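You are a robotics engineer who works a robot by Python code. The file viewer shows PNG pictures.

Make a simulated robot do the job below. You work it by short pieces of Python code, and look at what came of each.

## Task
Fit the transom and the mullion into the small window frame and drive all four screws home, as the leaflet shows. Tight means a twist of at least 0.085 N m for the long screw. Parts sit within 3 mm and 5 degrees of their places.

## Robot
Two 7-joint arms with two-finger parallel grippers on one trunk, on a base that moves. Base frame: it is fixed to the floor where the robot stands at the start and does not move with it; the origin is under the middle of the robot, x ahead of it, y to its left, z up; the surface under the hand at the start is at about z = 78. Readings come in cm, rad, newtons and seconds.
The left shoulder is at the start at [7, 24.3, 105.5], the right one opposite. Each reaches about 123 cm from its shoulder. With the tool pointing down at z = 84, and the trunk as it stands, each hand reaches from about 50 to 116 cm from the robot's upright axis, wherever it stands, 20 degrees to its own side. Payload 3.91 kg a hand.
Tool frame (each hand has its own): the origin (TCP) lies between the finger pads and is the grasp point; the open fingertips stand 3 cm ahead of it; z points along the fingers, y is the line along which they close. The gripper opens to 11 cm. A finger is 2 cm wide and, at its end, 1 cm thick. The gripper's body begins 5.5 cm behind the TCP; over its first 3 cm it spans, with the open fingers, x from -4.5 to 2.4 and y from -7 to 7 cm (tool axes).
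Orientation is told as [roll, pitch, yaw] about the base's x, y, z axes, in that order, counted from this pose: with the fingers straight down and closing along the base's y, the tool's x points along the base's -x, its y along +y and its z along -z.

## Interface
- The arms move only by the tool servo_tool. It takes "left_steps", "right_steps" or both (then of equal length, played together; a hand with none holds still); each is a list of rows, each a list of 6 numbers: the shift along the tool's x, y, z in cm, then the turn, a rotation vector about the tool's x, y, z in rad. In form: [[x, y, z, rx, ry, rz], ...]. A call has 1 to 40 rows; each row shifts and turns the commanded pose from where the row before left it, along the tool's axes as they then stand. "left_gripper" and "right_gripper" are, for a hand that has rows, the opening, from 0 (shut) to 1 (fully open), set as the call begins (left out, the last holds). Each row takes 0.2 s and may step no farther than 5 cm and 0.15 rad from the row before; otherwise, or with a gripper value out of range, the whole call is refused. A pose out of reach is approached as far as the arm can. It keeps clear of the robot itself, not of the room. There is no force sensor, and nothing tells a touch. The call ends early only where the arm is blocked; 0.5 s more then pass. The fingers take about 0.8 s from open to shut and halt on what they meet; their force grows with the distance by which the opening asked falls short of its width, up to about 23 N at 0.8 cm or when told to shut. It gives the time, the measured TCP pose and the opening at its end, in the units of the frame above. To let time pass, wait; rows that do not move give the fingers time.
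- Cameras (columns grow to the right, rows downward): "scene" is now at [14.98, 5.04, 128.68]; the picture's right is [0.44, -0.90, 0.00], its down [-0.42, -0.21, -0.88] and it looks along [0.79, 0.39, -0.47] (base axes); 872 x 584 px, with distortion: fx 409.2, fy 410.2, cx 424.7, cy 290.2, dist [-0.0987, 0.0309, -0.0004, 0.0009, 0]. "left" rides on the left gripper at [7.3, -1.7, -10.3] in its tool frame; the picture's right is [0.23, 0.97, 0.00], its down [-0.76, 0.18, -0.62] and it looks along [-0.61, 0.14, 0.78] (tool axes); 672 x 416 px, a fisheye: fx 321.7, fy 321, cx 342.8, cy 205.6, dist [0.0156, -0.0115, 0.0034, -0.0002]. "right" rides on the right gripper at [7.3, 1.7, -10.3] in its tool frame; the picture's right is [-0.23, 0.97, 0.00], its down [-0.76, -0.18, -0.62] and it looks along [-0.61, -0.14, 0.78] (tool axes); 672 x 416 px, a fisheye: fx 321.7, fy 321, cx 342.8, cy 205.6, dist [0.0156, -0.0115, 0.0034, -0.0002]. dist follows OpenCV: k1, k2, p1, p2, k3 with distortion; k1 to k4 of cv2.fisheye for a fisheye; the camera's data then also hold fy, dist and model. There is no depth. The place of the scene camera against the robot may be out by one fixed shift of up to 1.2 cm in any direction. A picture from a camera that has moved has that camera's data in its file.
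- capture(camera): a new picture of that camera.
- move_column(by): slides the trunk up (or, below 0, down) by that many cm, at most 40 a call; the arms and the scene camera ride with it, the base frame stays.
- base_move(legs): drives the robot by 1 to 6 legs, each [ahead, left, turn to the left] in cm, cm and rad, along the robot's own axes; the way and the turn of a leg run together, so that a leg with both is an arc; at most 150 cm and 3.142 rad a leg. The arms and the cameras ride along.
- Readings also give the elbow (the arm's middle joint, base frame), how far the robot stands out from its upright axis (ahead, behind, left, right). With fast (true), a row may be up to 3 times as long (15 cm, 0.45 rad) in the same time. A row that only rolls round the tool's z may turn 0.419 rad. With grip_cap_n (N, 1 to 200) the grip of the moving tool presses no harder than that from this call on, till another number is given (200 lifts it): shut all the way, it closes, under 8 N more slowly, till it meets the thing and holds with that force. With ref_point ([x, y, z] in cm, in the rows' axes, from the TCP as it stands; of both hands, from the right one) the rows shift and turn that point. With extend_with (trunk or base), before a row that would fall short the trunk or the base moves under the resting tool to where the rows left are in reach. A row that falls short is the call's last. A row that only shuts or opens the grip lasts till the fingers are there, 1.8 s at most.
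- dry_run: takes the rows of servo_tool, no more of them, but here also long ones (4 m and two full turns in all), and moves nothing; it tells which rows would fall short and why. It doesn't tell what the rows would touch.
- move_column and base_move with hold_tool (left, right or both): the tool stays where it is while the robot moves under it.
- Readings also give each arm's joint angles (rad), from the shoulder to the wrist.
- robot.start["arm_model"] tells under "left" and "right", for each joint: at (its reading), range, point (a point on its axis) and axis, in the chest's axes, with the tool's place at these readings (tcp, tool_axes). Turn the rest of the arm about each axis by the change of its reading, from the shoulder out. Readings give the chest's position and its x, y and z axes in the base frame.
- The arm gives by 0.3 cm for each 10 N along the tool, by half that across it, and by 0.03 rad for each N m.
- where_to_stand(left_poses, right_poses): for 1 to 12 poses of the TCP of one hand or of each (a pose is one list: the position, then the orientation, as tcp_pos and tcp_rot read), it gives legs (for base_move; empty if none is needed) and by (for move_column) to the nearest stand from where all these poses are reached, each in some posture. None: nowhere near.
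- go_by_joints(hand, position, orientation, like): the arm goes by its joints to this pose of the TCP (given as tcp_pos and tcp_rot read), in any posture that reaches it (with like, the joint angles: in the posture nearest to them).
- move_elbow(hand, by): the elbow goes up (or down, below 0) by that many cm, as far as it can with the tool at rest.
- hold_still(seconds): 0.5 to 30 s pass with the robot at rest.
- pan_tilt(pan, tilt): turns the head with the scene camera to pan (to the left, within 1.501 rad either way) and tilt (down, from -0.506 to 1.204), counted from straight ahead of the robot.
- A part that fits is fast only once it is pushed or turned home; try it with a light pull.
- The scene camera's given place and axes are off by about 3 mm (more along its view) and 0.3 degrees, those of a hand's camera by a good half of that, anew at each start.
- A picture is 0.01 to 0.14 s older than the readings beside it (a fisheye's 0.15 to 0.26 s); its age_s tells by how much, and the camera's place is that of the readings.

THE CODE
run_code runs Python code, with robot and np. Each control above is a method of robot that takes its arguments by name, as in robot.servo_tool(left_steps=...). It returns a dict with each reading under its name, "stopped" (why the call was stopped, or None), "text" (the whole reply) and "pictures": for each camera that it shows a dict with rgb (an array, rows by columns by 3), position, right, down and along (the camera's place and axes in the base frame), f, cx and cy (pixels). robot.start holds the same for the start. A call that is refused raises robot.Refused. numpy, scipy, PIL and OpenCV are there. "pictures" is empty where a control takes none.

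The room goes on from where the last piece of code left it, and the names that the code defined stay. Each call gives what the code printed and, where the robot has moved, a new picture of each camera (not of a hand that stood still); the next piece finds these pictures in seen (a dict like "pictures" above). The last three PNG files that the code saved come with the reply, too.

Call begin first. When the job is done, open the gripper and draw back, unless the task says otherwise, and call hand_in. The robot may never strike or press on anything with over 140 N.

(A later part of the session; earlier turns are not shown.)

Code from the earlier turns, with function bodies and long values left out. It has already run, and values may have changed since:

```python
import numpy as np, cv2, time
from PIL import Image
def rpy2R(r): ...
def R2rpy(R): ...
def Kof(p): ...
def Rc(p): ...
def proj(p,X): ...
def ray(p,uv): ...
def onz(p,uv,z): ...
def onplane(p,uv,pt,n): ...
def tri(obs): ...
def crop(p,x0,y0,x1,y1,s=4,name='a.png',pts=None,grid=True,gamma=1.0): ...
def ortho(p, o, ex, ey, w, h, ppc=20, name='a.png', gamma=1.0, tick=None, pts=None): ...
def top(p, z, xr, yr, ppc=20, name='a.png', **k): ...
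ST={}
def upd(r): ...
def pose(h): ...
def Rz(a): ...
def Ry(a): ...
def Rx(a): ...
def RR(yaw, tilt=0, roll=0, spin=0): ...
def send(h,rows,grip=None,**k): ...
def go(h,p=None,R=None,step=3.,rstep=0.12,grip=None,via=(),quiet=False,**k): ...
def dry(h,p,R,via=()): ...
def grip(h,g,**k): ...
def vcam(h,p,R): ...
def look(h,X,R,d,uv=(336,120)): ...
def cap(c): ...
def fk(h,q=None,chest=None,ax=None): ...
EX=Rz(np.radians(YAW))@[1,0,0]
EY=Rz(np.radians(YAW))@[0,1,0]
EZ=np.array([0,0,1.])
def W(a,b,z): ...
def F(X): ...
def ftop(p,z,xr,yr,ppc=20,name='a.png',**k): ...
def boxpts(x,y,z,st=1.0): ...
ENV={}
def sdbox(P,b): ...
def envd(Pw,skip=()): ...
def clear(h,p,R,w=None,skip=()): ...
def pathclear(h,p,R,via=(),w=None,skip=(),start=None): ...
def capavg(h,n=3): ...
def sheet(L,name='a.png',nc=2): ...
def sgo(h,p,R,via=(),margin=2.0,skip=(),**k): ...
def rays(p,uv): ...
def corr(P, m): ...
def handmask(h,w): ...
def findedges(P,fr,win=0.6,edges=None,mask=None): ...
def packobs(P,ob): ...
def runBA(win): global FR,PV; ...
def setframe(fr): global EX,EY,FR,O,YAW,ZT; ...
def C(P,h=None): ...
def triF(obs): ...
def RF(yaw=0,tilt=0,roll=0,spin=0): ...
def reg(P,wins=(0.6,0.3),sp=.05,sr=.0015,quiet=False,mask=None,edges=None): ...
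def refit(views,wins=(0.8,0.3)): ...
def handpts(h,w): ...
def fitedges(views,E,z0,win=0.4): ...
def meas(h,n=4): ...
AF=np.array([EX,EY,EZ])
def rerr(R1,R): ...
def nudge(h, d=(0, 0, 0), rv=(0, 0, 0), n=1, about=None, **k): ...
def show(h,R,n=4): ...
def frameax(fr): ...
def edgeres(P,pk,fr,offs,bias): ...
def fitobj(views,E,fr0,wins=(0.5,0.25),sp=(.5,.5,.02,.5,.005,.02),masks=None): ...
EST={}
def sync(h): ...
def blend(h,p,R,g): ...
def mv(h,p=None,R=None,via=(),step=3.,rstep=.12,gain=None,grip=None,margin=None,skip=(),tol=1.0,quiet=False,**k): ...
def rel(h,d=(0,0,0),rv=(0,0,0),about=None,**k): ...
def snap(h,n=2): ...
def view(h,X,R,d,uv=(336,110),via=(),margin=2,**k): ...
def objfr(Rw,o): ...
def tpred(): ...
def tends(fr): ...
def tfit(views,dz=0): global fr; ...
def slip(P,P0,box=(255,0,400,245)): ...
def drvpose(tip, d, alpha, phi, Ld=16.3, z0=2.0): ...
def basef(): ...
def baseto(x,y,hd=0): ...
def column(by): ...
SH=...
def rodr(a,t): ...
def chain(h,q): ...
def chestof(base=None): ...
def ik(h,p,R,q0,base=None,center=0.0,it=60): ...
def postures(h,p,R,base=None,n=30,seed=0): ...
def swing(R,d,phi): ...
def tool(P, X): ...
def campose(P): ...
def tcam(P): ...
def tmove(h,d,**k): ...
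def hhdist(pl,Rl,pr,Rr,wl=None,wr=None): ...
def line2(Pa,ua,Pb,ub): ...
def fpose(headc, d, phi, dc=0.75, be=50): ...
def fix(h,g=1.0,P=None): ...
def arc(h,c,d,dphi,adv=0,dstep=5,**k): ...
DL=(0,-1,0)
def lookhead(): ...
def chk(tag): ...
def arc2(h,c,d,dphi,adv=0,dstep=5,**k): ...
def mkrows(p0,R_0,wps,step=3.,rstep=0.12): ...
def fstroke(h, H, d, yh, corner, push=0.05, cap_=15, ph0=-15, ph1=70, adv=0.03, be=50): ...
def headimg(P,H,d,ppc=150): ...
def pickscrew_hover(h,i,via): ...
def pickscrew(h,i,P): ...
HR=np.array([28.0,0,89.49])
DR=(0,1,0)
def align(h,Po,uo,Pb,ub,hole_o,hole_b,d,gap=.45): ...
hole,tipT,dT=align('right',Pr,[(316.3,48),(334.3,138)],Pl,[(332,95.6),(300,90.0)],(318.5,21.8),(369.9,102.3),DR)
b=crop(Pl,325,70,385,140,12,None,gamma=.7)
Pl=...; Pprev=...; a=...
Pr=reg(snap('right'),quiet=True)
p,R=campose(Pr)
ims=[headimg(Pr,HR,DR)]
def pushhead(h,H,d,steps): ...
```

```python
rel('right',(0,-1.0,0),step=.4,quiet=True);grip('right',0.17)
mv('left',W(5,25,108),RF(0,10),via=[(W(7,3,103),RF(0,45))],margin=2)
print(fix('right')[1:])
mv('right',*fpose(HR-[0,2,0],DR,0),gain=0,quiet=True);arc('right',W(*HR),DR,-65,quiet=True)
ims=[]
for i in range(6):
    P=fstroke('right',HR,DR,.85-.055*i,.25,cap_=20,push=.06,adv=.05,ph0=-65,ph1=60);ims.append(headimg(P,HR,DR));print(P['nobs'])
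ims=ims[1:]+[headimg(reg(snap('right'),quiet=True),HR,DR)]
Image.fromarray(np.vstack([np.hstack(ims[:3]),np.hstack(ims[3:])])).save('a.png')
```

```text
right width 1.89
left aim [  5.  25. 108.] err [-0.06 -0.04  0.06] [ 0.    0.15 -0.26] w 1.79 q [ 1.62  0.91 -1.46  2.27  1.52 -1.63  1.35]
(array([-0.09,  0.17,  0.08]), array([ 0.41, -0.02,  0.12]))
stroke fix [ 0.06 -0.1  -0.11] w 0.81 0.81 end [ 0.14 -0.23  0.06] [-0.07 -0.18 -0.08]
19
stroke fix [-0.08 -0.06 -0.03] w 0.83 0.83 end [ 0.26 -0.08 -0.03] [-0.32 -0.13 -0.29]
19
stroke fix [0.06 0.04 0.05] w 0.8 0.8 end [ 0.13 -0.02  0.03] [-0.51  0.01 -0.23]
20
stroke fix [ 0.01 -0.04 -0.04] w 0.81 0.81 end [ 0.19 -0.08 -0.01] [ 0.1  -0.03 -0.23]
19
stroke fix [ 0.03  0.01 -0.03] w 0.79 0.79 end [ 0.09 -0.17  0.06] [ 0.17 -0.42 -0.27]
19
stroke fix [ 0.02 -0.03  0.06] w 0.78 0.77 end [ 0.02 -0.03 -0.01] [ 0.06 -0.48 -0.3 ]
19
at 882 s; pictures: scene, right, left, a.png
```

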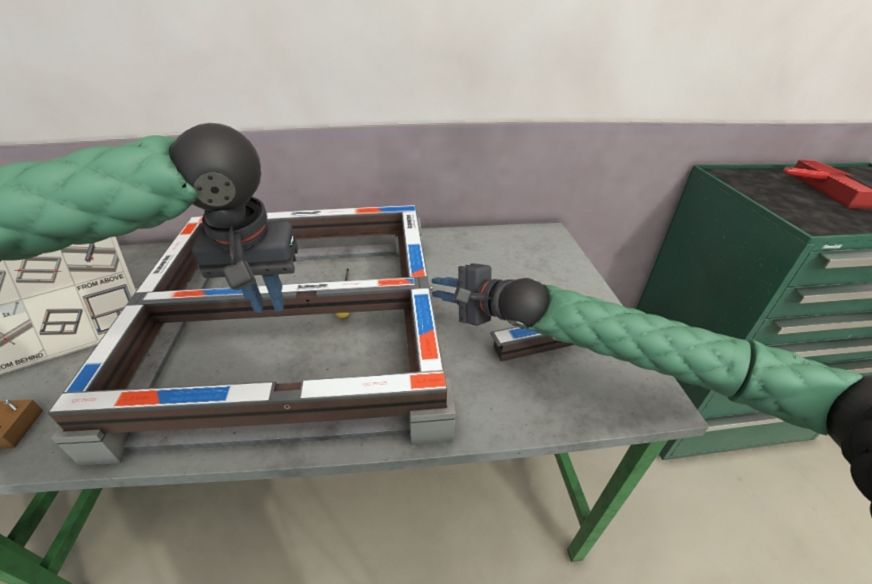

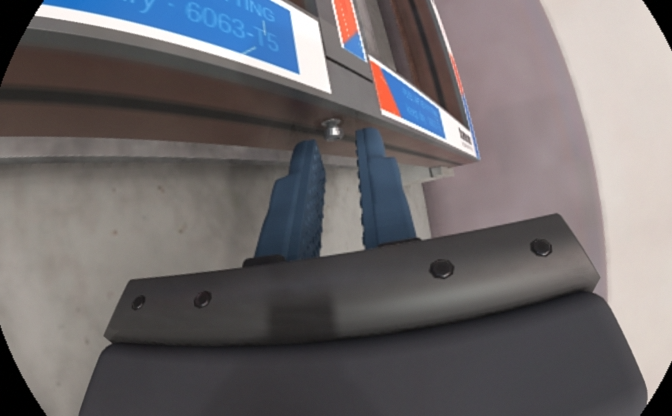

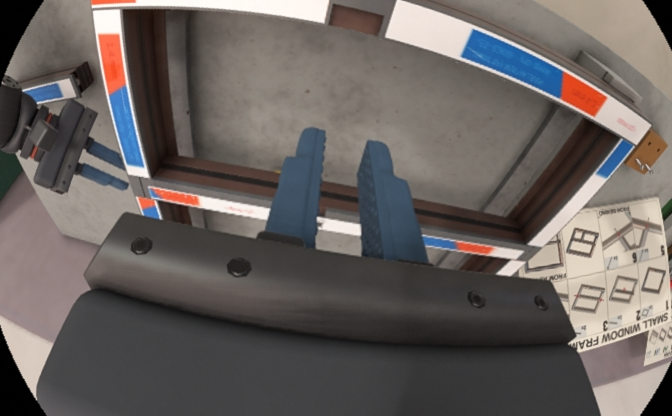

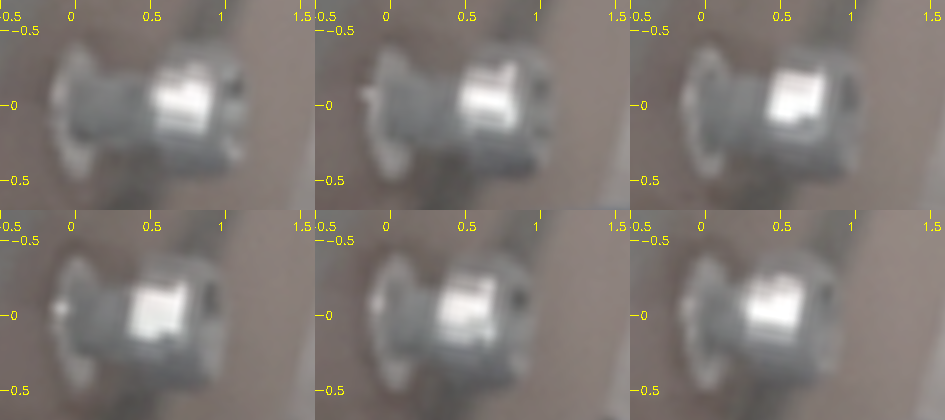

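```python
rel('right',(0,-2,0),quiet=True);arc('right',W(*HR),DR,65,dstep=8,quiet=True)
ENV['scr']=(8,10.2,78,84,81,83.8)
def dpose(tip,d,phi,Ld,lean=0,z0=1.7):
    # the driver points toward the tool's +x; lean: the wrist leans toward the tip by so many degrees
    d=np.array(d,float);yaw=np.degrees(np.arctan2(d[1],d[0]));R=swing(RF(yaw+180,lean),d,phi)
    return W(*tip)-AF.T@d*Ld-R@[0,0,z0],R
for Ld,lean in((15.3,0),(15.3,20),(15.3,30),(11,0),(11,15)):
    print(Ld,lean,'pick',clear('right',*dpose((52.3,19.6,79.6),(1,0,0),0,Ld,lean),w=5)[:3])
    print('   left',[(ph,)+clear('left',*dpose((28,62.3,89.5),DL,ph,Ld,lean),w=3.2)[0][:2] for ph in(-45,-30,-15,0,60,75,85)])
    print('   back',[(ph,)+clear('right',*dpose((30.3,25,89.5),(-1,0,0),ph,Ld,lean),w=3.2)[0][:2] for ph in(-70,-60,0,60,70)])
ax=np.array([W(28,62.3+t,89.5) for t in(10,15,20,21)]);print([envd(a[None])['leaflet'] for a in ax])
```

```text
15.3 0 pick [(0.2, 'finger', 'table'), (2.5, 'body', 'trans'), (2.8, 'wrist', 'trans')]
   left [(-45, -5.0, 'wrist'), (-30, -0.5, 'body'), (-15, 0.4, 'body'), (0, 2.1, 'finger'), (60, 3.4, 'finger'), (75, 2.9, 'finger'), (85, 1.3, 'wrist')]
   back [(-70, -0.3, 'wrist'), (-60, 3.3, 'wrist'), (0, 10.1, 'finger'), (60, 4.9, 'cam'), (70, 4.2, 'cam')]
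15.3 20 pick [(-0.1, 'finger', 'table'), (5.2, 'body', 'trans'), (7.4, 'wrist', 'trans')]
   left [(-45, -2.2, 'wrist'), (-30, -0.5, 'body'), (-15, 1.7, 'body'), (0, 2.1, 'finger'), (60, 2.5, 'cam'), (75, 0.9, 'cam'), (85, 0.2, 'cam')]
   back [(-70, -0.2, 'wrist'), (-60, 2.5, 'cam'), (0, 5.4, 'cam'), (60, 0.5, 'cam'), (70, 0.1, 'cam')]
15.3 30 pick [(-0.1, 'finger', 'table'), (5.5, 'cam', 'table'), (6.5, 'body', 'table')]
   left [(-45, -0.7, 'wrist'), (-30, 0.0, 'body'), (-15, 2.1, 'cam'), (0, 2.2, 'finger'), (60, 0.8, 'cam'), (75, -0.5, 'cam'), (85, -1.2, 'cam')]
   back [(-70, -0.1, 'cam'), (-60, 0.8, 'cam'), (0, 2.8, 'cam'), (60, -1.3, 'cam'), (70, -1.4, 'cam')]
11 0 pick [(0.2, 'finger', 'table'), (6.5, 'wrist', 'trans'), (6.8, 'body', 'trans')]
   left [(-45, -3.4, 'wrist'), (-30, 0.0, 'body'), (-15, 2.0, 'body'), (0, 3.7, 'finger'), (60, 3.9, 'cam'), (75, 1.4, 'cam'), (85, 0.1, 'cam')]
   back [(-70, -0.3, 'wrist'), (-60, 3.3, 'wrist'), (0, 8.8, 'cam'), (60, 1.4, 'cam'), (70, 0.1, 'cam')]
11 15 pick [(-0.0, 'finger', 'table'), (5.4, 'cam', 'far2'), (7.8, 'body', 'table')]
   left [(-45, -1.3, 'wrist'), (-30, 0.8, 'body'), (-15, 3.0, 'body'), (0, 3.7, 'finger'), (60, 1.9, 'cam'), (75, -0.5, 'cam'), (85, -2.2, 'cam')]
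   back [(-70, -0.3, 'wrist'), (-60, 1.9, 'cam'), (0, 5.8, 'cam'), (60, -1.0, 'cam'), (70, -2.8, 'cam')]
[np.float64(7.086027574069604), np.float64(5.232220182647373), np.float64(3.378412791225148), np.float64(3.007651312940703)]
at 885 s; pictures: scene, right
```

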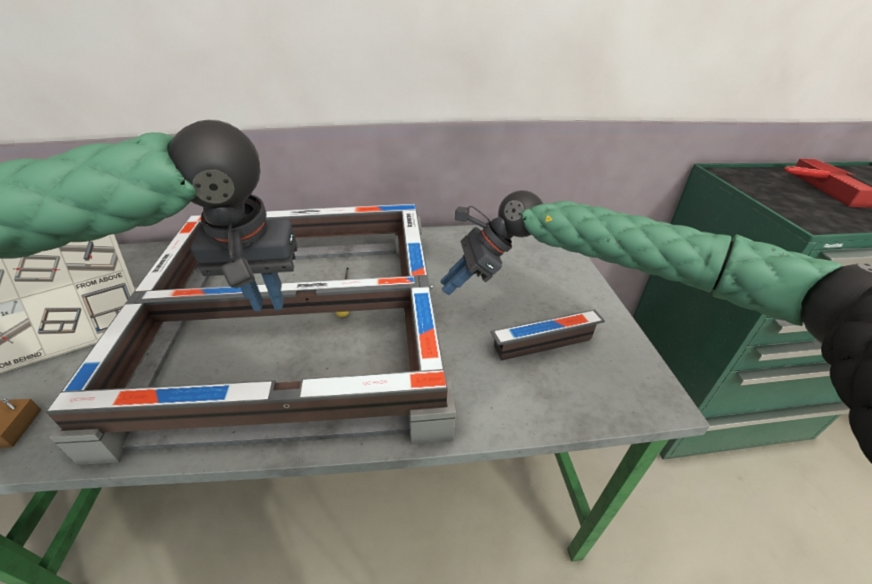

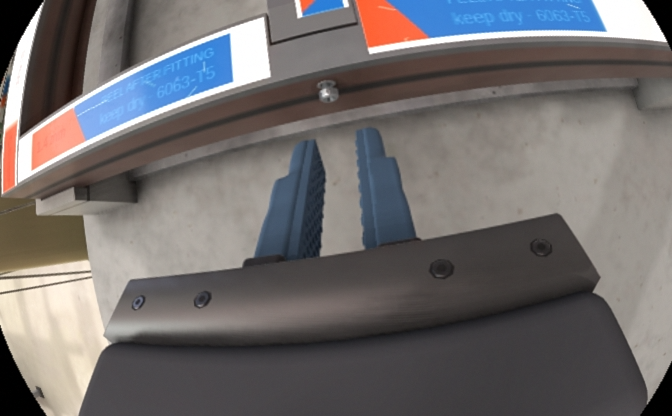

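```python
mv('left',W(0,52,112),RF(0,10),margin=2)
baseto(-50,14)
Rd=RF(180,5)
via=[(W(30,-4,104),RF(-90,-15)),(W(38,10,104),RF(-140,0))]
dry('right',W(38,19.6,96),Rd,via)
mv('right',W(41,19.6,97),Rd,via=via,margin=2,grip=0.5,grip_cap_n=200)
D1=reg(snap('right'))
mv('right',W(44,19.6,92),RF(180,0),margin=2)
D2=reg(snap('right'))
a=ftop(D1,79.5,(30,55),(14,25),40,None,gamma=.7);b=ftop(D2,79.5,(30,55),(14,25),40,None,gamma=.7)
Image.fromarray(np.hstack([a,b])).save('a.png')
```

```text
left aim [  0.  52. 112.] err [-0.23 -0.05  0.09] [0.06 0.03 0.27] w 1.79 q [ 1.67  1.46 -1.4   2.28  1.62 -1.65  0.83]
STOPPED: stopped in leg 1: the robot was blocked; the commanded pose is now the measured one
base [-50.879  14.158   0.088] L [  5.375  57.684 112.15 ] R [33.823 -2.319 91.46 ]
every row is in reach
Traceback (most recent call last):
  File "code74", line 7, in <module>
    mv('right',W(41,19.6,97),Rd,via=via,margin=2,grip=0.5,grip_cap_n=200)
    ~~^^^^^^^^^^^^^^^^^^^^^^^^^^^^^^^^^^^^^^^^^^^^^^^^^^^^^^^^^^^^^^^^^^^
RuntimeError: clearance (0.3, 'finger', 'rj')
at 895 s; pictures: scene, right, left
```

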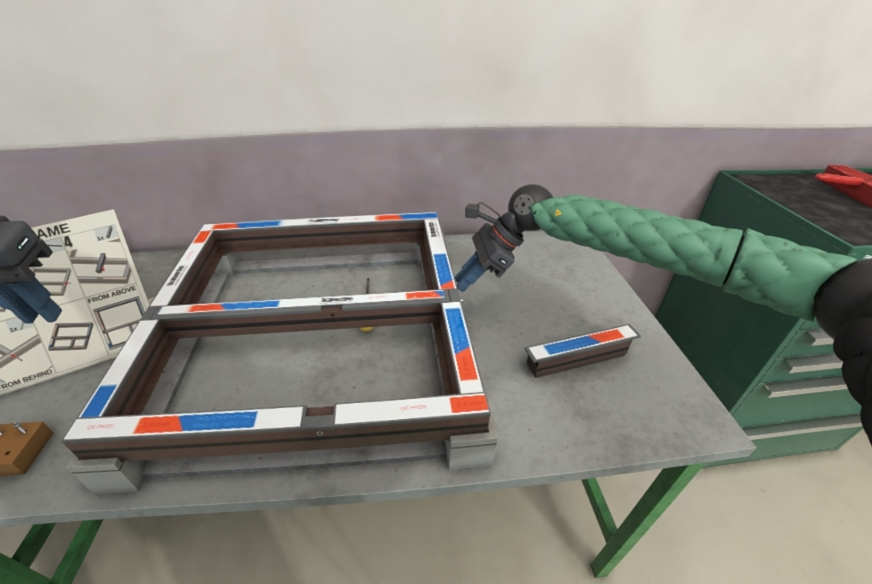

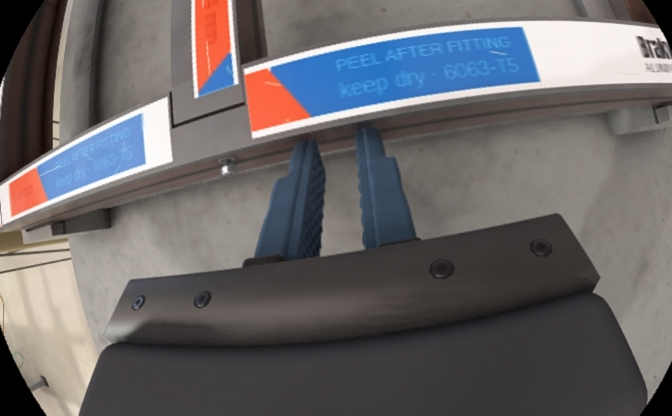

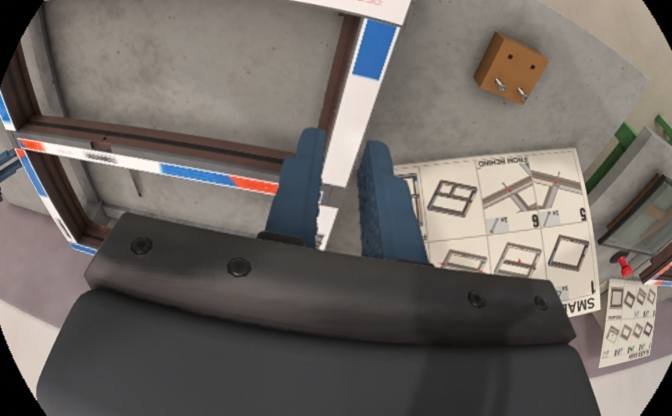

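```python
sync('right');print(ST['right_joint angles'])
rel('right',(0,-3,0.5),step=1)
rel('right',(0,0,12),step=2)
def baseto(x,y,hd=0):
    b=basef();dd=AF.T@[x-b[0],y-b[1],0]
    for h in('left','right'):
        p,R=pose(h);c=pathclear(h,p+dd,R)
        if c[0]<5: raise RuntimeError('%s hand too low or near for driving: %s'%(h,c))
    d=Rz(-np.radians(b[2]))@[x-b[0],y-b[1],0];legs=[[d[0],d[1],0]]
    if abs(hd-b[2])>1: legs.append([0,0,np.radians(hd-b[2])])
    r=upd(robot.base_move(legs=legs));sync('left');sync('right');print('base',basef(),'L',F(pose('left')[0]),'R',F(pose('right')[0]))
A1=view('right',W(27,2,91),RF(-90,-15),24)
A2=view('right',W(3,3,91),RF(-30,0),26)
A3=view('left',W(3,57,91),RF(0,0),26)
A4=view('left',W(27,57,91),RF(30,0),26)
fr_=refit([A1,A2,A3,A4])
a=ftop(C(A1),91.04,(23,35),(-3,8),60,None,gamma=.8);b=ftop(C(A2),91.04,(-3,9),(-3,8),60,None,gamma=.8)
Image.fromarray(np.hstack([a,b])).save('a.png')
```

```text
[1.356, 0.812, -1.487, 1.607, -1.223, 1.059, -0.929]
right aim [33.82 -5.32 91.96] err [-0.04 -0.13  0.01] [ 0.11 -0.05 -0.09] w 1.73 q [ 1.35  0.85 -1.47  1.6  -1.2   1.08 -0.96]
right aim [ 33.82  -5.32 103.96] err [-0.11 -0.24 -0.01] [ 0.11 -0.05 -0.09] w 1.73 q [ 1.48  0.86 -1.43  1.63 -1.15  1.2  -0.88]
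right aim [ 27.8    0.14 102.84] err [ 0.05 -0.19  0.09] [ 0.35 -0.33 -0.19] w 1.73 q [ 1.62  0.78 -1.58  1.8  -1.4   1.35 -0.57]
right aim [  1.8    4.85 104.78] err [ 0.03 -0.15 -0.12] [-0.19 -0.09 -0.22] w 1.73 q [ 1.71  0.77 -1.6   2.35 -1.46  1.55 -1.04]
left aim [  0.83  57.13 104.84] err [ 0.08 -0.19 -0.01] [-0.34  0.06  0.2 ] w 1.79 q [ 1.61  1.49 -1.49  2.34  1.65 -1.65  0.86]
left aim [ 25.06  56.03 104.84] err [ 0.    0.02 -0.02] [ 0.07  0.11 -0.23] w 1.79 q [ 1.55  1.11 -1.46  1.81  1.58 -1.66  1.22]
n [47, 19, 35, 28] frame moved by [ 0.053  0.088 -0.023] deg 0.085
at 908 s; pictures: scene, right, left, a.png
```

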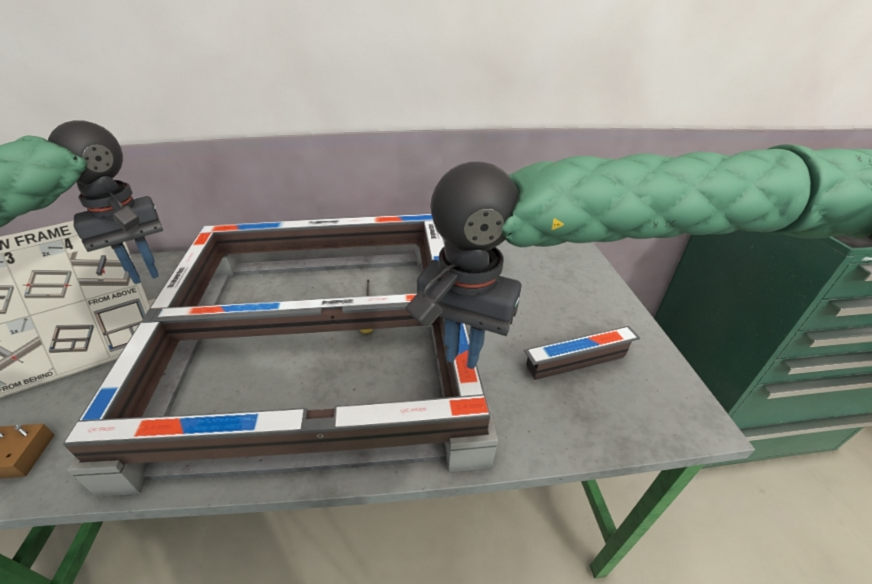

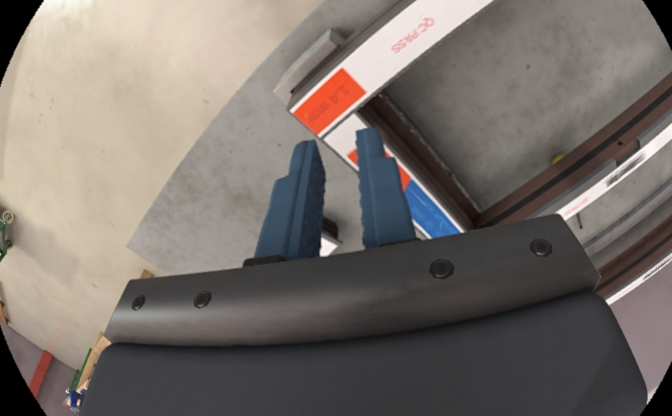

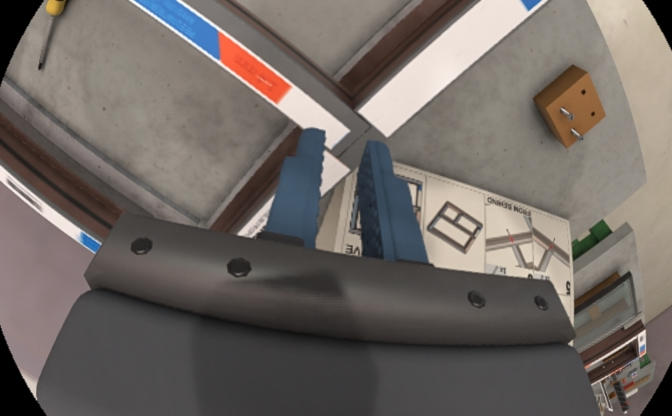

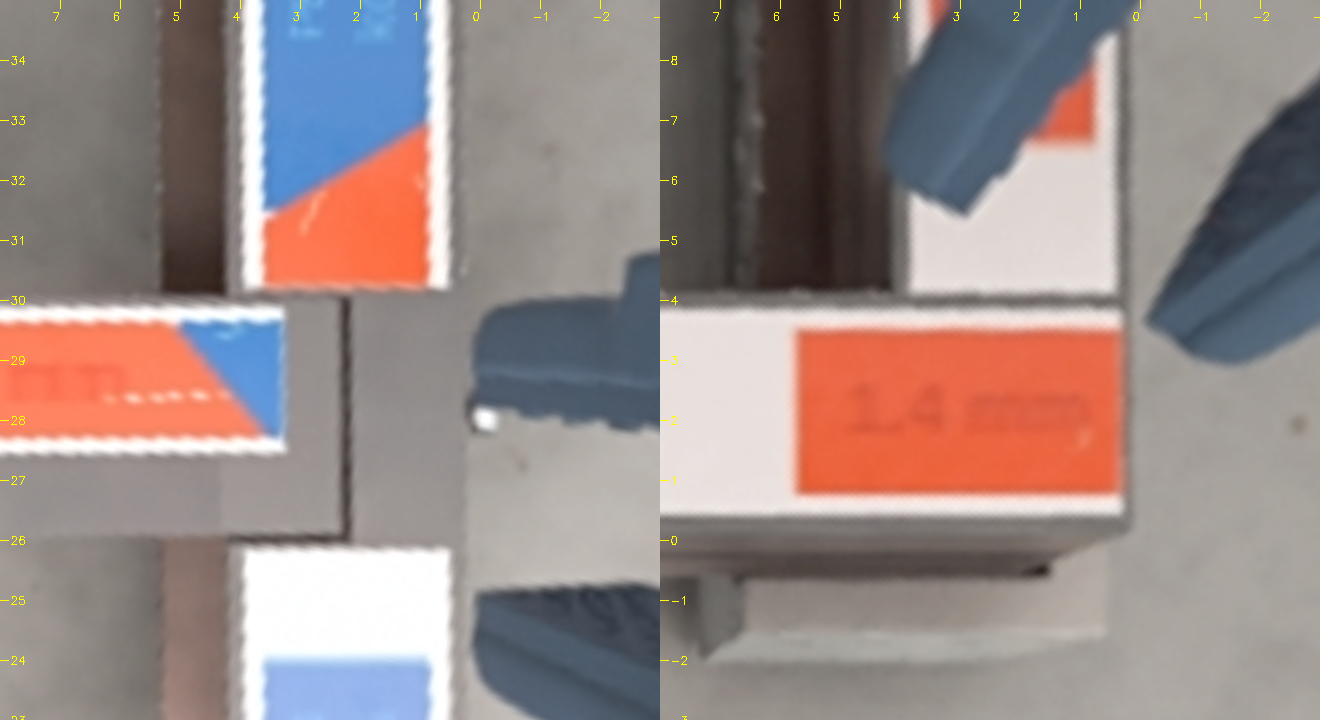

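```python
SHw=[W(*x) for x in SH];DRV0=(W(32.2,19.65,79.6),W(52.3,19.6,78.6))
def newframe(fr_):
    global AF,SH
    setframe([fr_[0],fr_[1],fr_[2],fr_[3]]);AF=np.array([EX,EY,EZ]);SH=[F(x) for x in SHw]
newframe(fr_)
for A in(A1,A2,A3,A4): reg(A)
mv('left',W(2,56,112),RF(0,10),margin=2)
Rd=RF(180,5)
via=[(W(20,6,106),RF(-90,0)),(W(36,12,104),RF(-140,0))]
dry('right',W(41,19.6,97),Rd,via)
mv('right',W(41,19.6,97),Rd,via=via,margin=2,grip=0.5,grip_cap_n=200)
D1=reg(snap('right'))
mv('right',W(46,19.6,92),RF(180,0),margin=2)
D2=reg(snap('right'))
a=ftop(D1,79.5,(30,55),(14,25),40,None,gamma=.7);b=ftop(D2,79.5,(30,55),(14,25),40,None,gamma=.7)
Image.fromarray(np.hstack([a,b])).save('a.png')
```

```text
reg n 47 med 0.11 shift F [ 0.07 -0.15  0.  ] turn [ 0.1  -0.04  0.01]
reg n 19 med 0.03 shift F [-0.08 -0.02  0.01] turn [ 0.02 -0.02 -0.12]
reg n 35 med 0.02 shift F [ 0.04  0.15 -0.  ] turn [-0.06  0.15 -0.07]
reg n 28 med 0.06 shift F [-0.03  0.    0.02] turn [-0.01  0.07 -0.08]
left aim [  2.  56. 112.] err [ 0.02 -0.09 -0.17] [ 0.11 -0.43 -0.32] w 1.79 q [ 1.56  1.49 -1.3   2.37  1.61 -1.64  0.88]
every row is in reach
right aim [41.  19.6 97. ] err [-0.1   0.16 -0.11] [ 0.11  0.21 -0.26] w 5.52 q [ 1.62  0.23 -1.72  1.19 -1.4   1.51  0.95]
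reg: too few edges 5
right aim [46.  19.6 92. ] err [-0.    0.04  0.05] [-0.17  0.11 -0.02] w 5.52 q [ 1.57  0.17 -1.74  1.04 -1.48  1.42  0.86]
reg n 6 med 0.02 shift F [-0.08  0.02  0.04] turn [-0.06 -0.01  0.08]
at 917 s; pictures: scene, right, left, a.png
```

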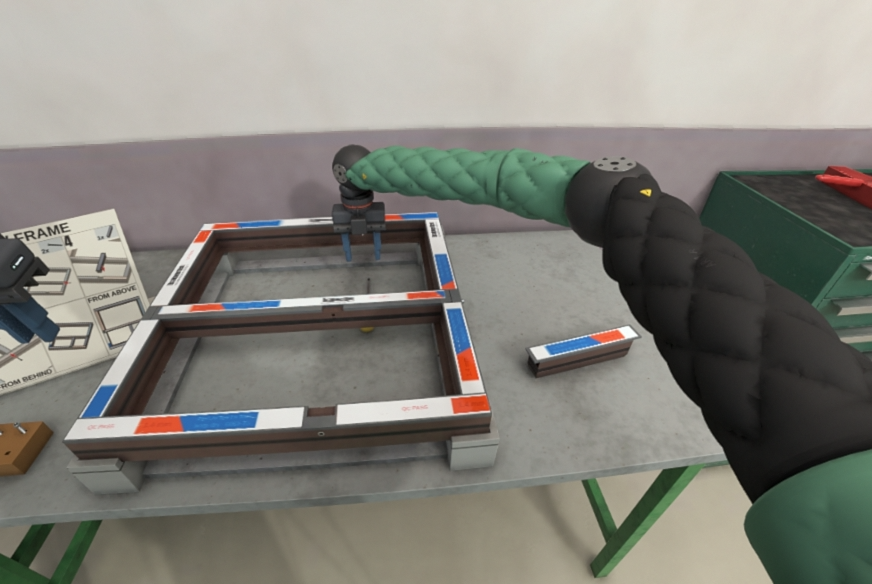

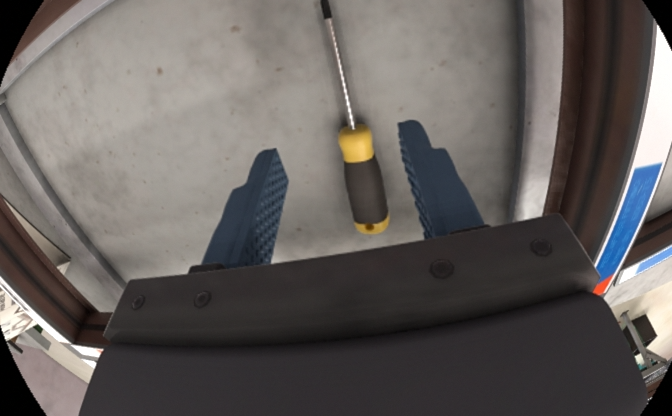

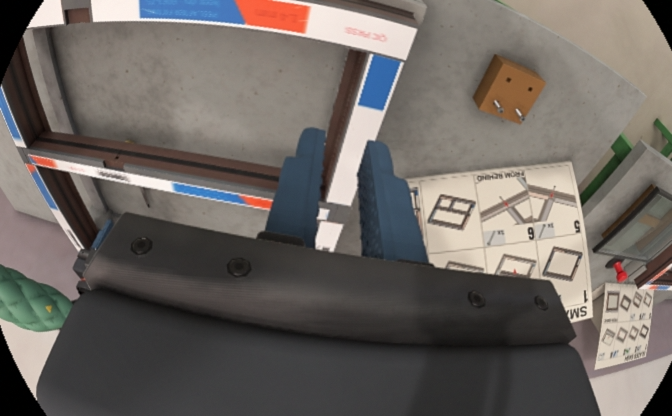

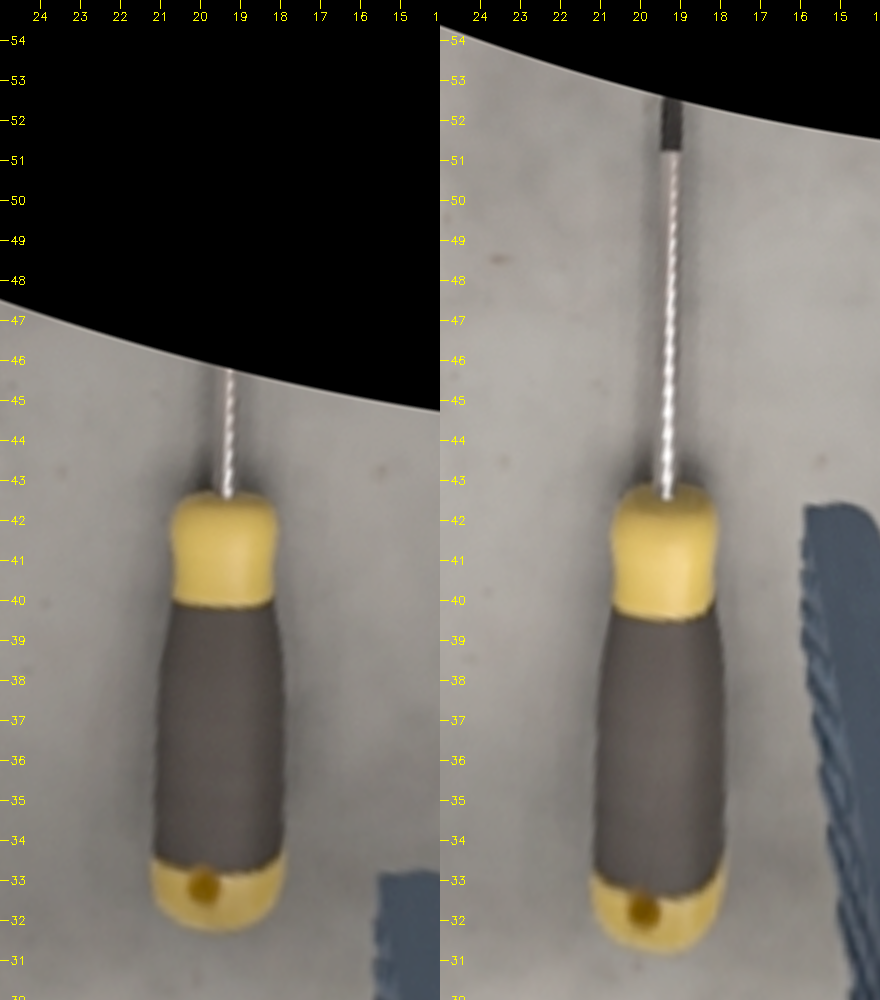

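```python
Rd=RF(179,5);gp=W(36.8,19.5,79.6);pd=gp-Rd@[0,0,1.55]
print(clear('right',pd,Rd))
mv('right',pd+[0,0,5]+EX*.5,Rd,via=[(W(39,19.5,92),Rd)],margin=1.5,step=1.5)
P,e,er=fix('right',.7,C(snap('right')));print(e,er)
mv('right',pd,Rd,step=.7,gain=0)
P=C(snap('right'));print(tool(P,gp),F(campose(P)[0]+campose(P)[1]@[0,0,3]))
```

```text
[(-0.0, 'finger', 'table'), (2.8, 'body', 'trans'), (3.7, 'wrist', 'trans'), (10.0, 'cam', 'rj2')]
right aim [37.44 19.5  86.14] err [-0.07 -0.04  0.03] [ 0.11 -0.13  0.23] w 5.52 q [ 1.52  0.26 -1.76  1.28 -1.49  1.4   1.02]
[ 0.01 -0.11 -0.05] [ 0.09 -0.11 -0.07]
right aim [36.94 19.5  81.14] err [-0.14  0.16  0.01] [ 0.11 -0.13  0.11] w 5.52 q [ 1.47  0.25 -1.78  1.26 -1.52  1.35  1.02]
[0.133 0.027 1.613] [36.552 19.534 78.229]
at 922 s; pictures: scene, right
```

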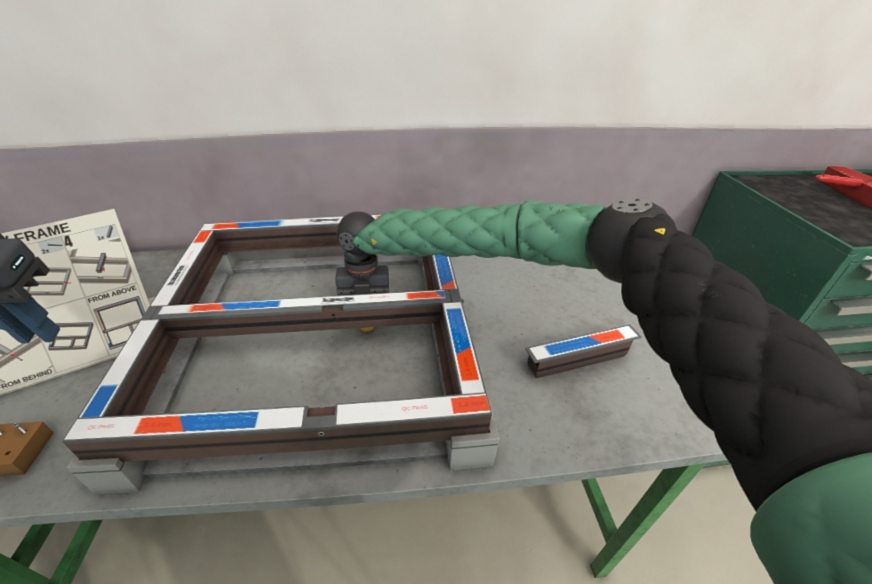

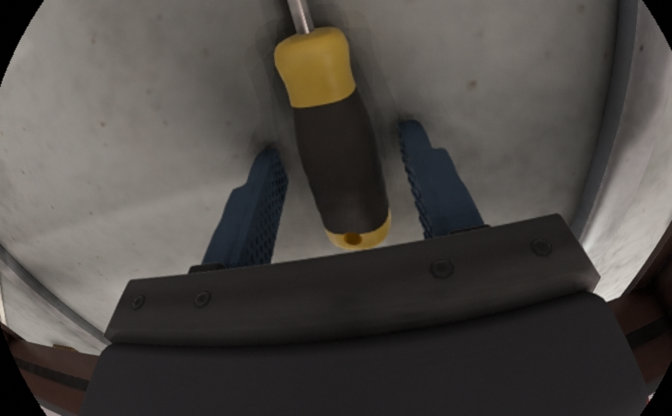

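```python
grip('right',0.0,grip_cap_n=22)
grip('right',0.0,grip_cap_n=200)
DG0=C(snap('right'));DPICK=EST['right']
rel('right',(0.3,0,2),step=.5)
DG1=C(snap('right'))
rel('right',(1.5,0,18),step=1.5)
DG2=C(snap('right'))
Image.fromarray(np.hstack([crop(q,250,0,430,260,2.5,None,gamma=.7) for q in(DG0,DG1,DG2)])).save('a.png')
```

```text
right width 3.31
right width 3.31
right aim [37.24 19.5  83.14] err [-0.    0.09  0.16] [0.06 0.1  0.12] w 3.31 q [ 1.49  0.25 -1.77  1.26 -1.51  1.38  1.02]
right aim [ 38.74  19.5  101.14] err [0.05 0.19 0.1 ] [0.06 0.1  0.12] w 3.31 q [ 1.65  0.26 -1.68  1.27 -1.4   1.55  1.01]
at 929 s; pictures: scene, right, a.png
```

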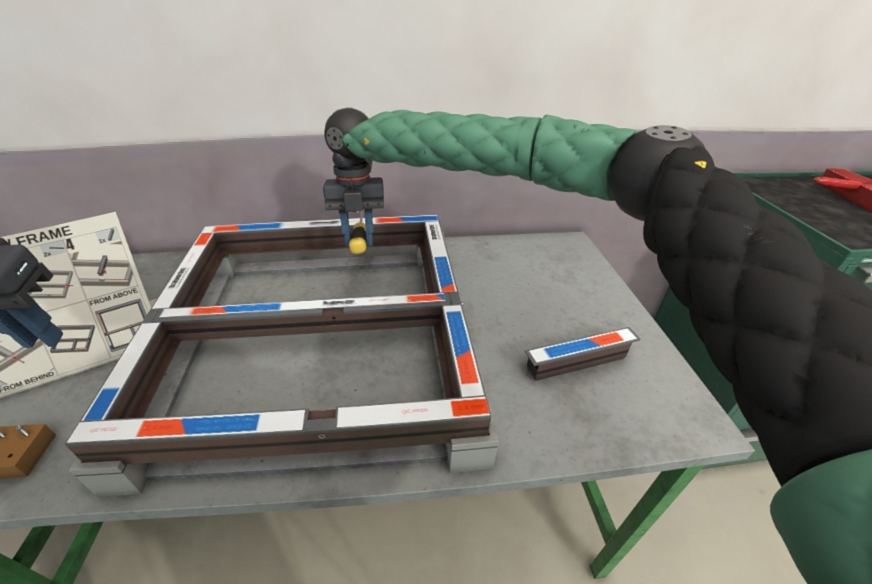

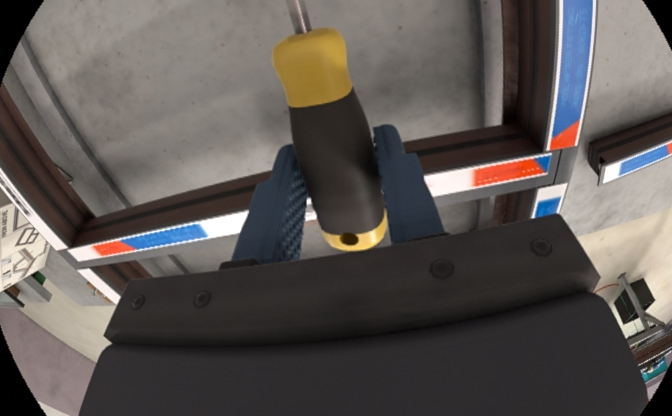

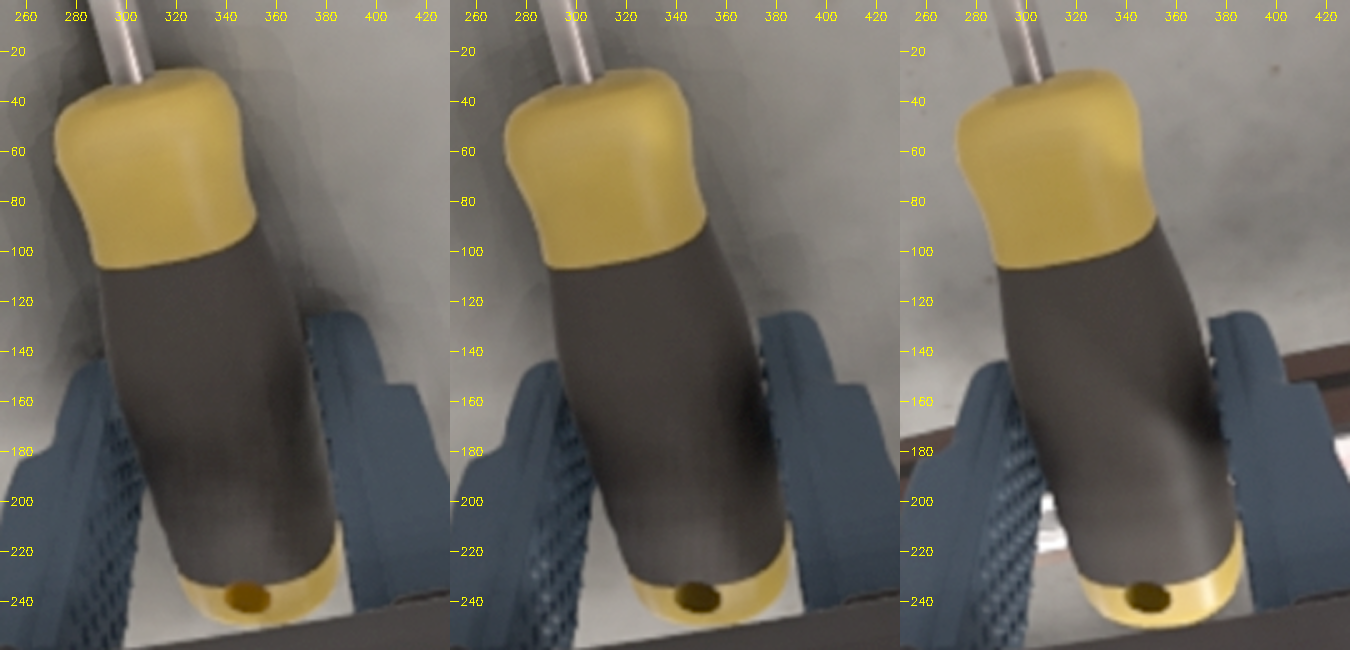

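```python
HL=np.array([28.02,62,89.49]);HR=np.array([28.01,0,89.52])
tipD=tool(DG0,W(52.55,19.22,78.7));bk=tool(DG0,W(36.8,19.5,79.65));dD=(tipD-bk)/np.linalg.norm(tipD-bk);print(tipD,dD)
def dpose(tip,d,phi):
    d=np.array(d,float);dw=AF.T@d
    e1=dD;e3=np.array([0,0,1.])-e1*e1[2];e3/=np.linalg.norm(e3);Mt=np.c_[e1,np.cross(e3,e1),e3]
    Mw=np.c_[dw,np.cross([0,0,-1.],dw),[0,0,-1.]]
    R=swing(Mw@Mt.T,d,phi);return W(*tip)-R@tipD,R
pd,Rd=dpose(HR-[0,3.3,0],DR,0)
Ro=RF(90,-15);po=look('left',W(28,-1.5,89.5),Ro,23,(336,70));print(F(po),F(vcam('left',po,Ro)['position']),clear('left',po,Ro)[0])
for ph in(-75,-60,-30,0,30,60):
    p,R=dpose(HR-[0,.2,0],DR,ph);q,e,m,el=ik('right',p,R,[1.4,.9,-1.5,1.7,-1.3,1.3,-.9]);print(ph,clear('right',p,R)[:2],hhdist(po,Ro,p,R)[0],q.round(2),round(e,2),round(m,2),el.round(0))
via=[(W(30,0,104),RF(-135,3)),(pd+[0,0,12],Rd)]
mv('right',pd,Rd,via=via,margin=2,step=2,rstep=.1)
dry('left',po,Ro,[(W(20,25,108),RF(50,0))]);
```

```text
[15.938  0.073  1.186] [ 1.     0.003 -0.027]
[ 27.072   3.097 100.625] [ 28.856  -1.276 112.483] (6.4, 'finger', 'rj')
-75 [(2.2, 'body', 'mu'), (3.3, 'finger', 'mu')] (10.0, 'finger', 'cam') [ 0.88  1.07 -1.29  2.16 -2.86  1.08 -0.04] 22.72 0.0 [-20. -56. 102.]
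-60 [(3.8, 'finger', 'mu'), (4.4, 'body', 'mu')] (8.4, 'finger', 'cam') [ 1.19  1.09 -1.54  2.12 -2.86  1.07 -0.11] 4.49 0.0 [-17. -57. 110.]
-30 [(3.8, 'finger', 'mu'), (9.1, 'body', 'mu')] (6.4, 'finger', 'cam') [ 1.45  1.02 -1.68  2.   -2.21  1.17 -0.44] 0.0 0.51 [-12. -55. 116.]
0 [(4.6, 'finger', 'mu'), (10.4, 'cam', 'rj')] (5.0, 'cam', 'wrist') [ 1.51  0.9  -1.67  1.76 -1.66  1.45 -0.71] 0.0 0.56 [ -7. -51. 117.]
30 [(5.7, 'finger', 'mu'), (8.3, 'cam', 'rj')] (8.1, 'finger', 'cam') [ 1.49  0.75 -1.68  1.45 -1.29  1.81 -0.86] 0.0 0.19 [ -1. -45. 116.]
60 [(4.7, 'finger', 'mu'), (5.1, 'cam', 'rj')] (11.3, 'finger', 'cam') [ 1.68  0.5  -2.25  1.14 -0.73  2.01 -1.11] 0.16 0.0 [  6. -34. 123.]
right aim [ 27.98 -19.2   91.14] err [0.19 0.05 0.19] [-0.23  0.28  0.06] w 3.31 q [ 1.55  0.94 -1.72  1.76 -1.64  1.43 -0.76]
every row is in reach
at 935 s; pictures: scene, right
```

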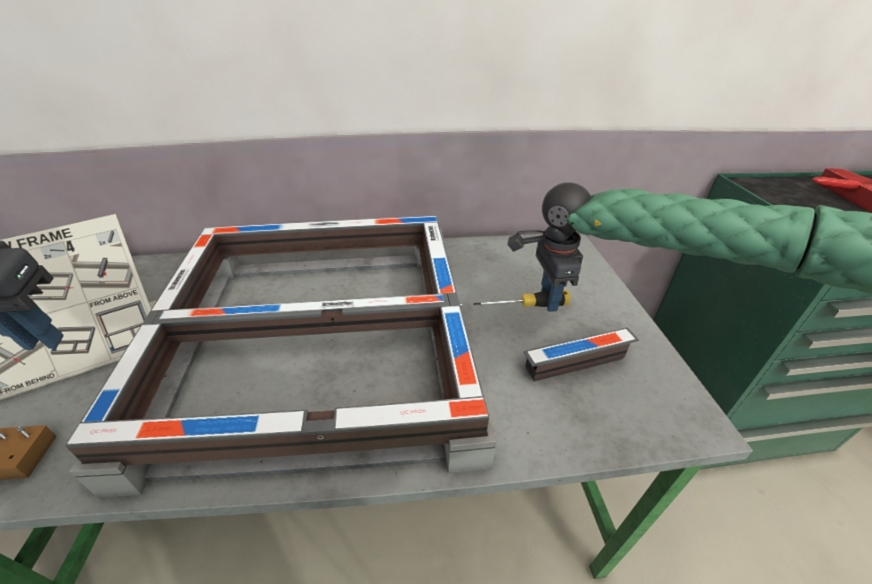

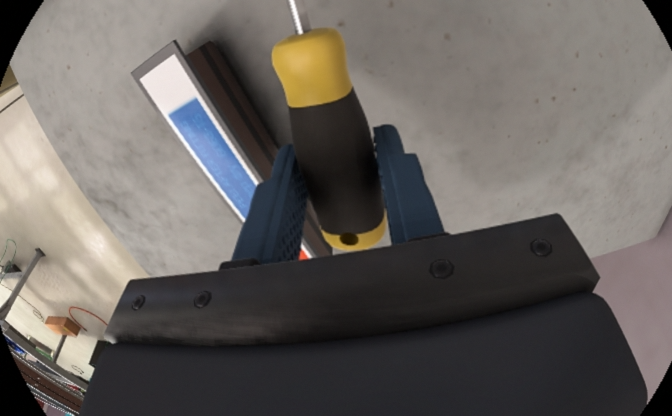

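```python
mv('left',po,Ro,via=[(W(20,25,108),RF(50,0))],margin=2,grip=0.6)
def regS(P): return reg(P,wins=(1.5,.8,.5),sp=.5,sr=.006,quiet=True)
def axv(P,H,d,rng=(-.5,14),hw=1.5,ppc=90,gamma=.7):
    d=np.array(d,float);dw=AF.T@d;c=np.array(P['position'])-W(*H);n=c-dw*(c@dw);n/=np.linalg.norm(n)
    return ortho(P,W(*H),-dw,np.cross(n,dw),rng,(-hw,hw),ppc,None,gamma=gamma,tick=1)
OBS=[]
for dphi in(0,-50,95):
    if dphi: arc('right',W(*HR),DR,dphi,dstep=7)
    OBS.append((reg(snap('left',3)),regS(snap('scene',3)),EST['right'],C(snap('right',1))))
arc('right',W(*HR),DR,-45,dstep=7)
Image.fromarray(np.vstack([axv(o[0],HR,DR,(-.5,9),1.2,130) for o in OBS])).save('a.png')
Image.fromarray(np.vstack([axv(o[1],HR,DR) for o in OBS])).save('b.png')
```

```text
left aim [ 27.07   3.1  100.63] err [ 0.18 -0.1   0.  ] [0.33 0.17 0.2 ] w 6.61 q [ 1.4   0.37 -1.35  1.66  1.49 -1.49  2.84]
reg n 39 med 0.07 shift F [ 0.05 -0.01 -0.1 ] turn [-0.09  0.19 -0.08]
right aim [ 26.74 -19.17  90.67] err [ 0.07  0.02 -0.05] [ 0.01 -0.04  0.17] w 3.31 q [ 1.39  1.12 -1.7   2.11 -2.68  1.04 -0.21]
reg n 39 med 0.06 shift F [ 0.06 -0.01 -0.1 ] turn [-0.09  0.18 -0.07]
right aim [ 29.27 -19.17  90.69] err [ 0.07 -0.12  0.05] [ 0.19 -0.06  0.23] w 3.31 q [ 1.57  0.7  -1.88  1.31 -1.08  1.94 -0.97]
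reg n 39 med 0.07 shift F [ 0.05  0.01 -0.09] turn [-0.1   0.16 -0.09]
right aim [ 28.07 -19.17  91.23] err [ 0.04  0.09 -0.02] [-0.06 -0.03  0.32] w 3.31 q [ 1.69  0.92 -1.91  1.77 -1.58  1.34 -0.74]
at 953 s; pictures: scene, left, a.png, b.png
```

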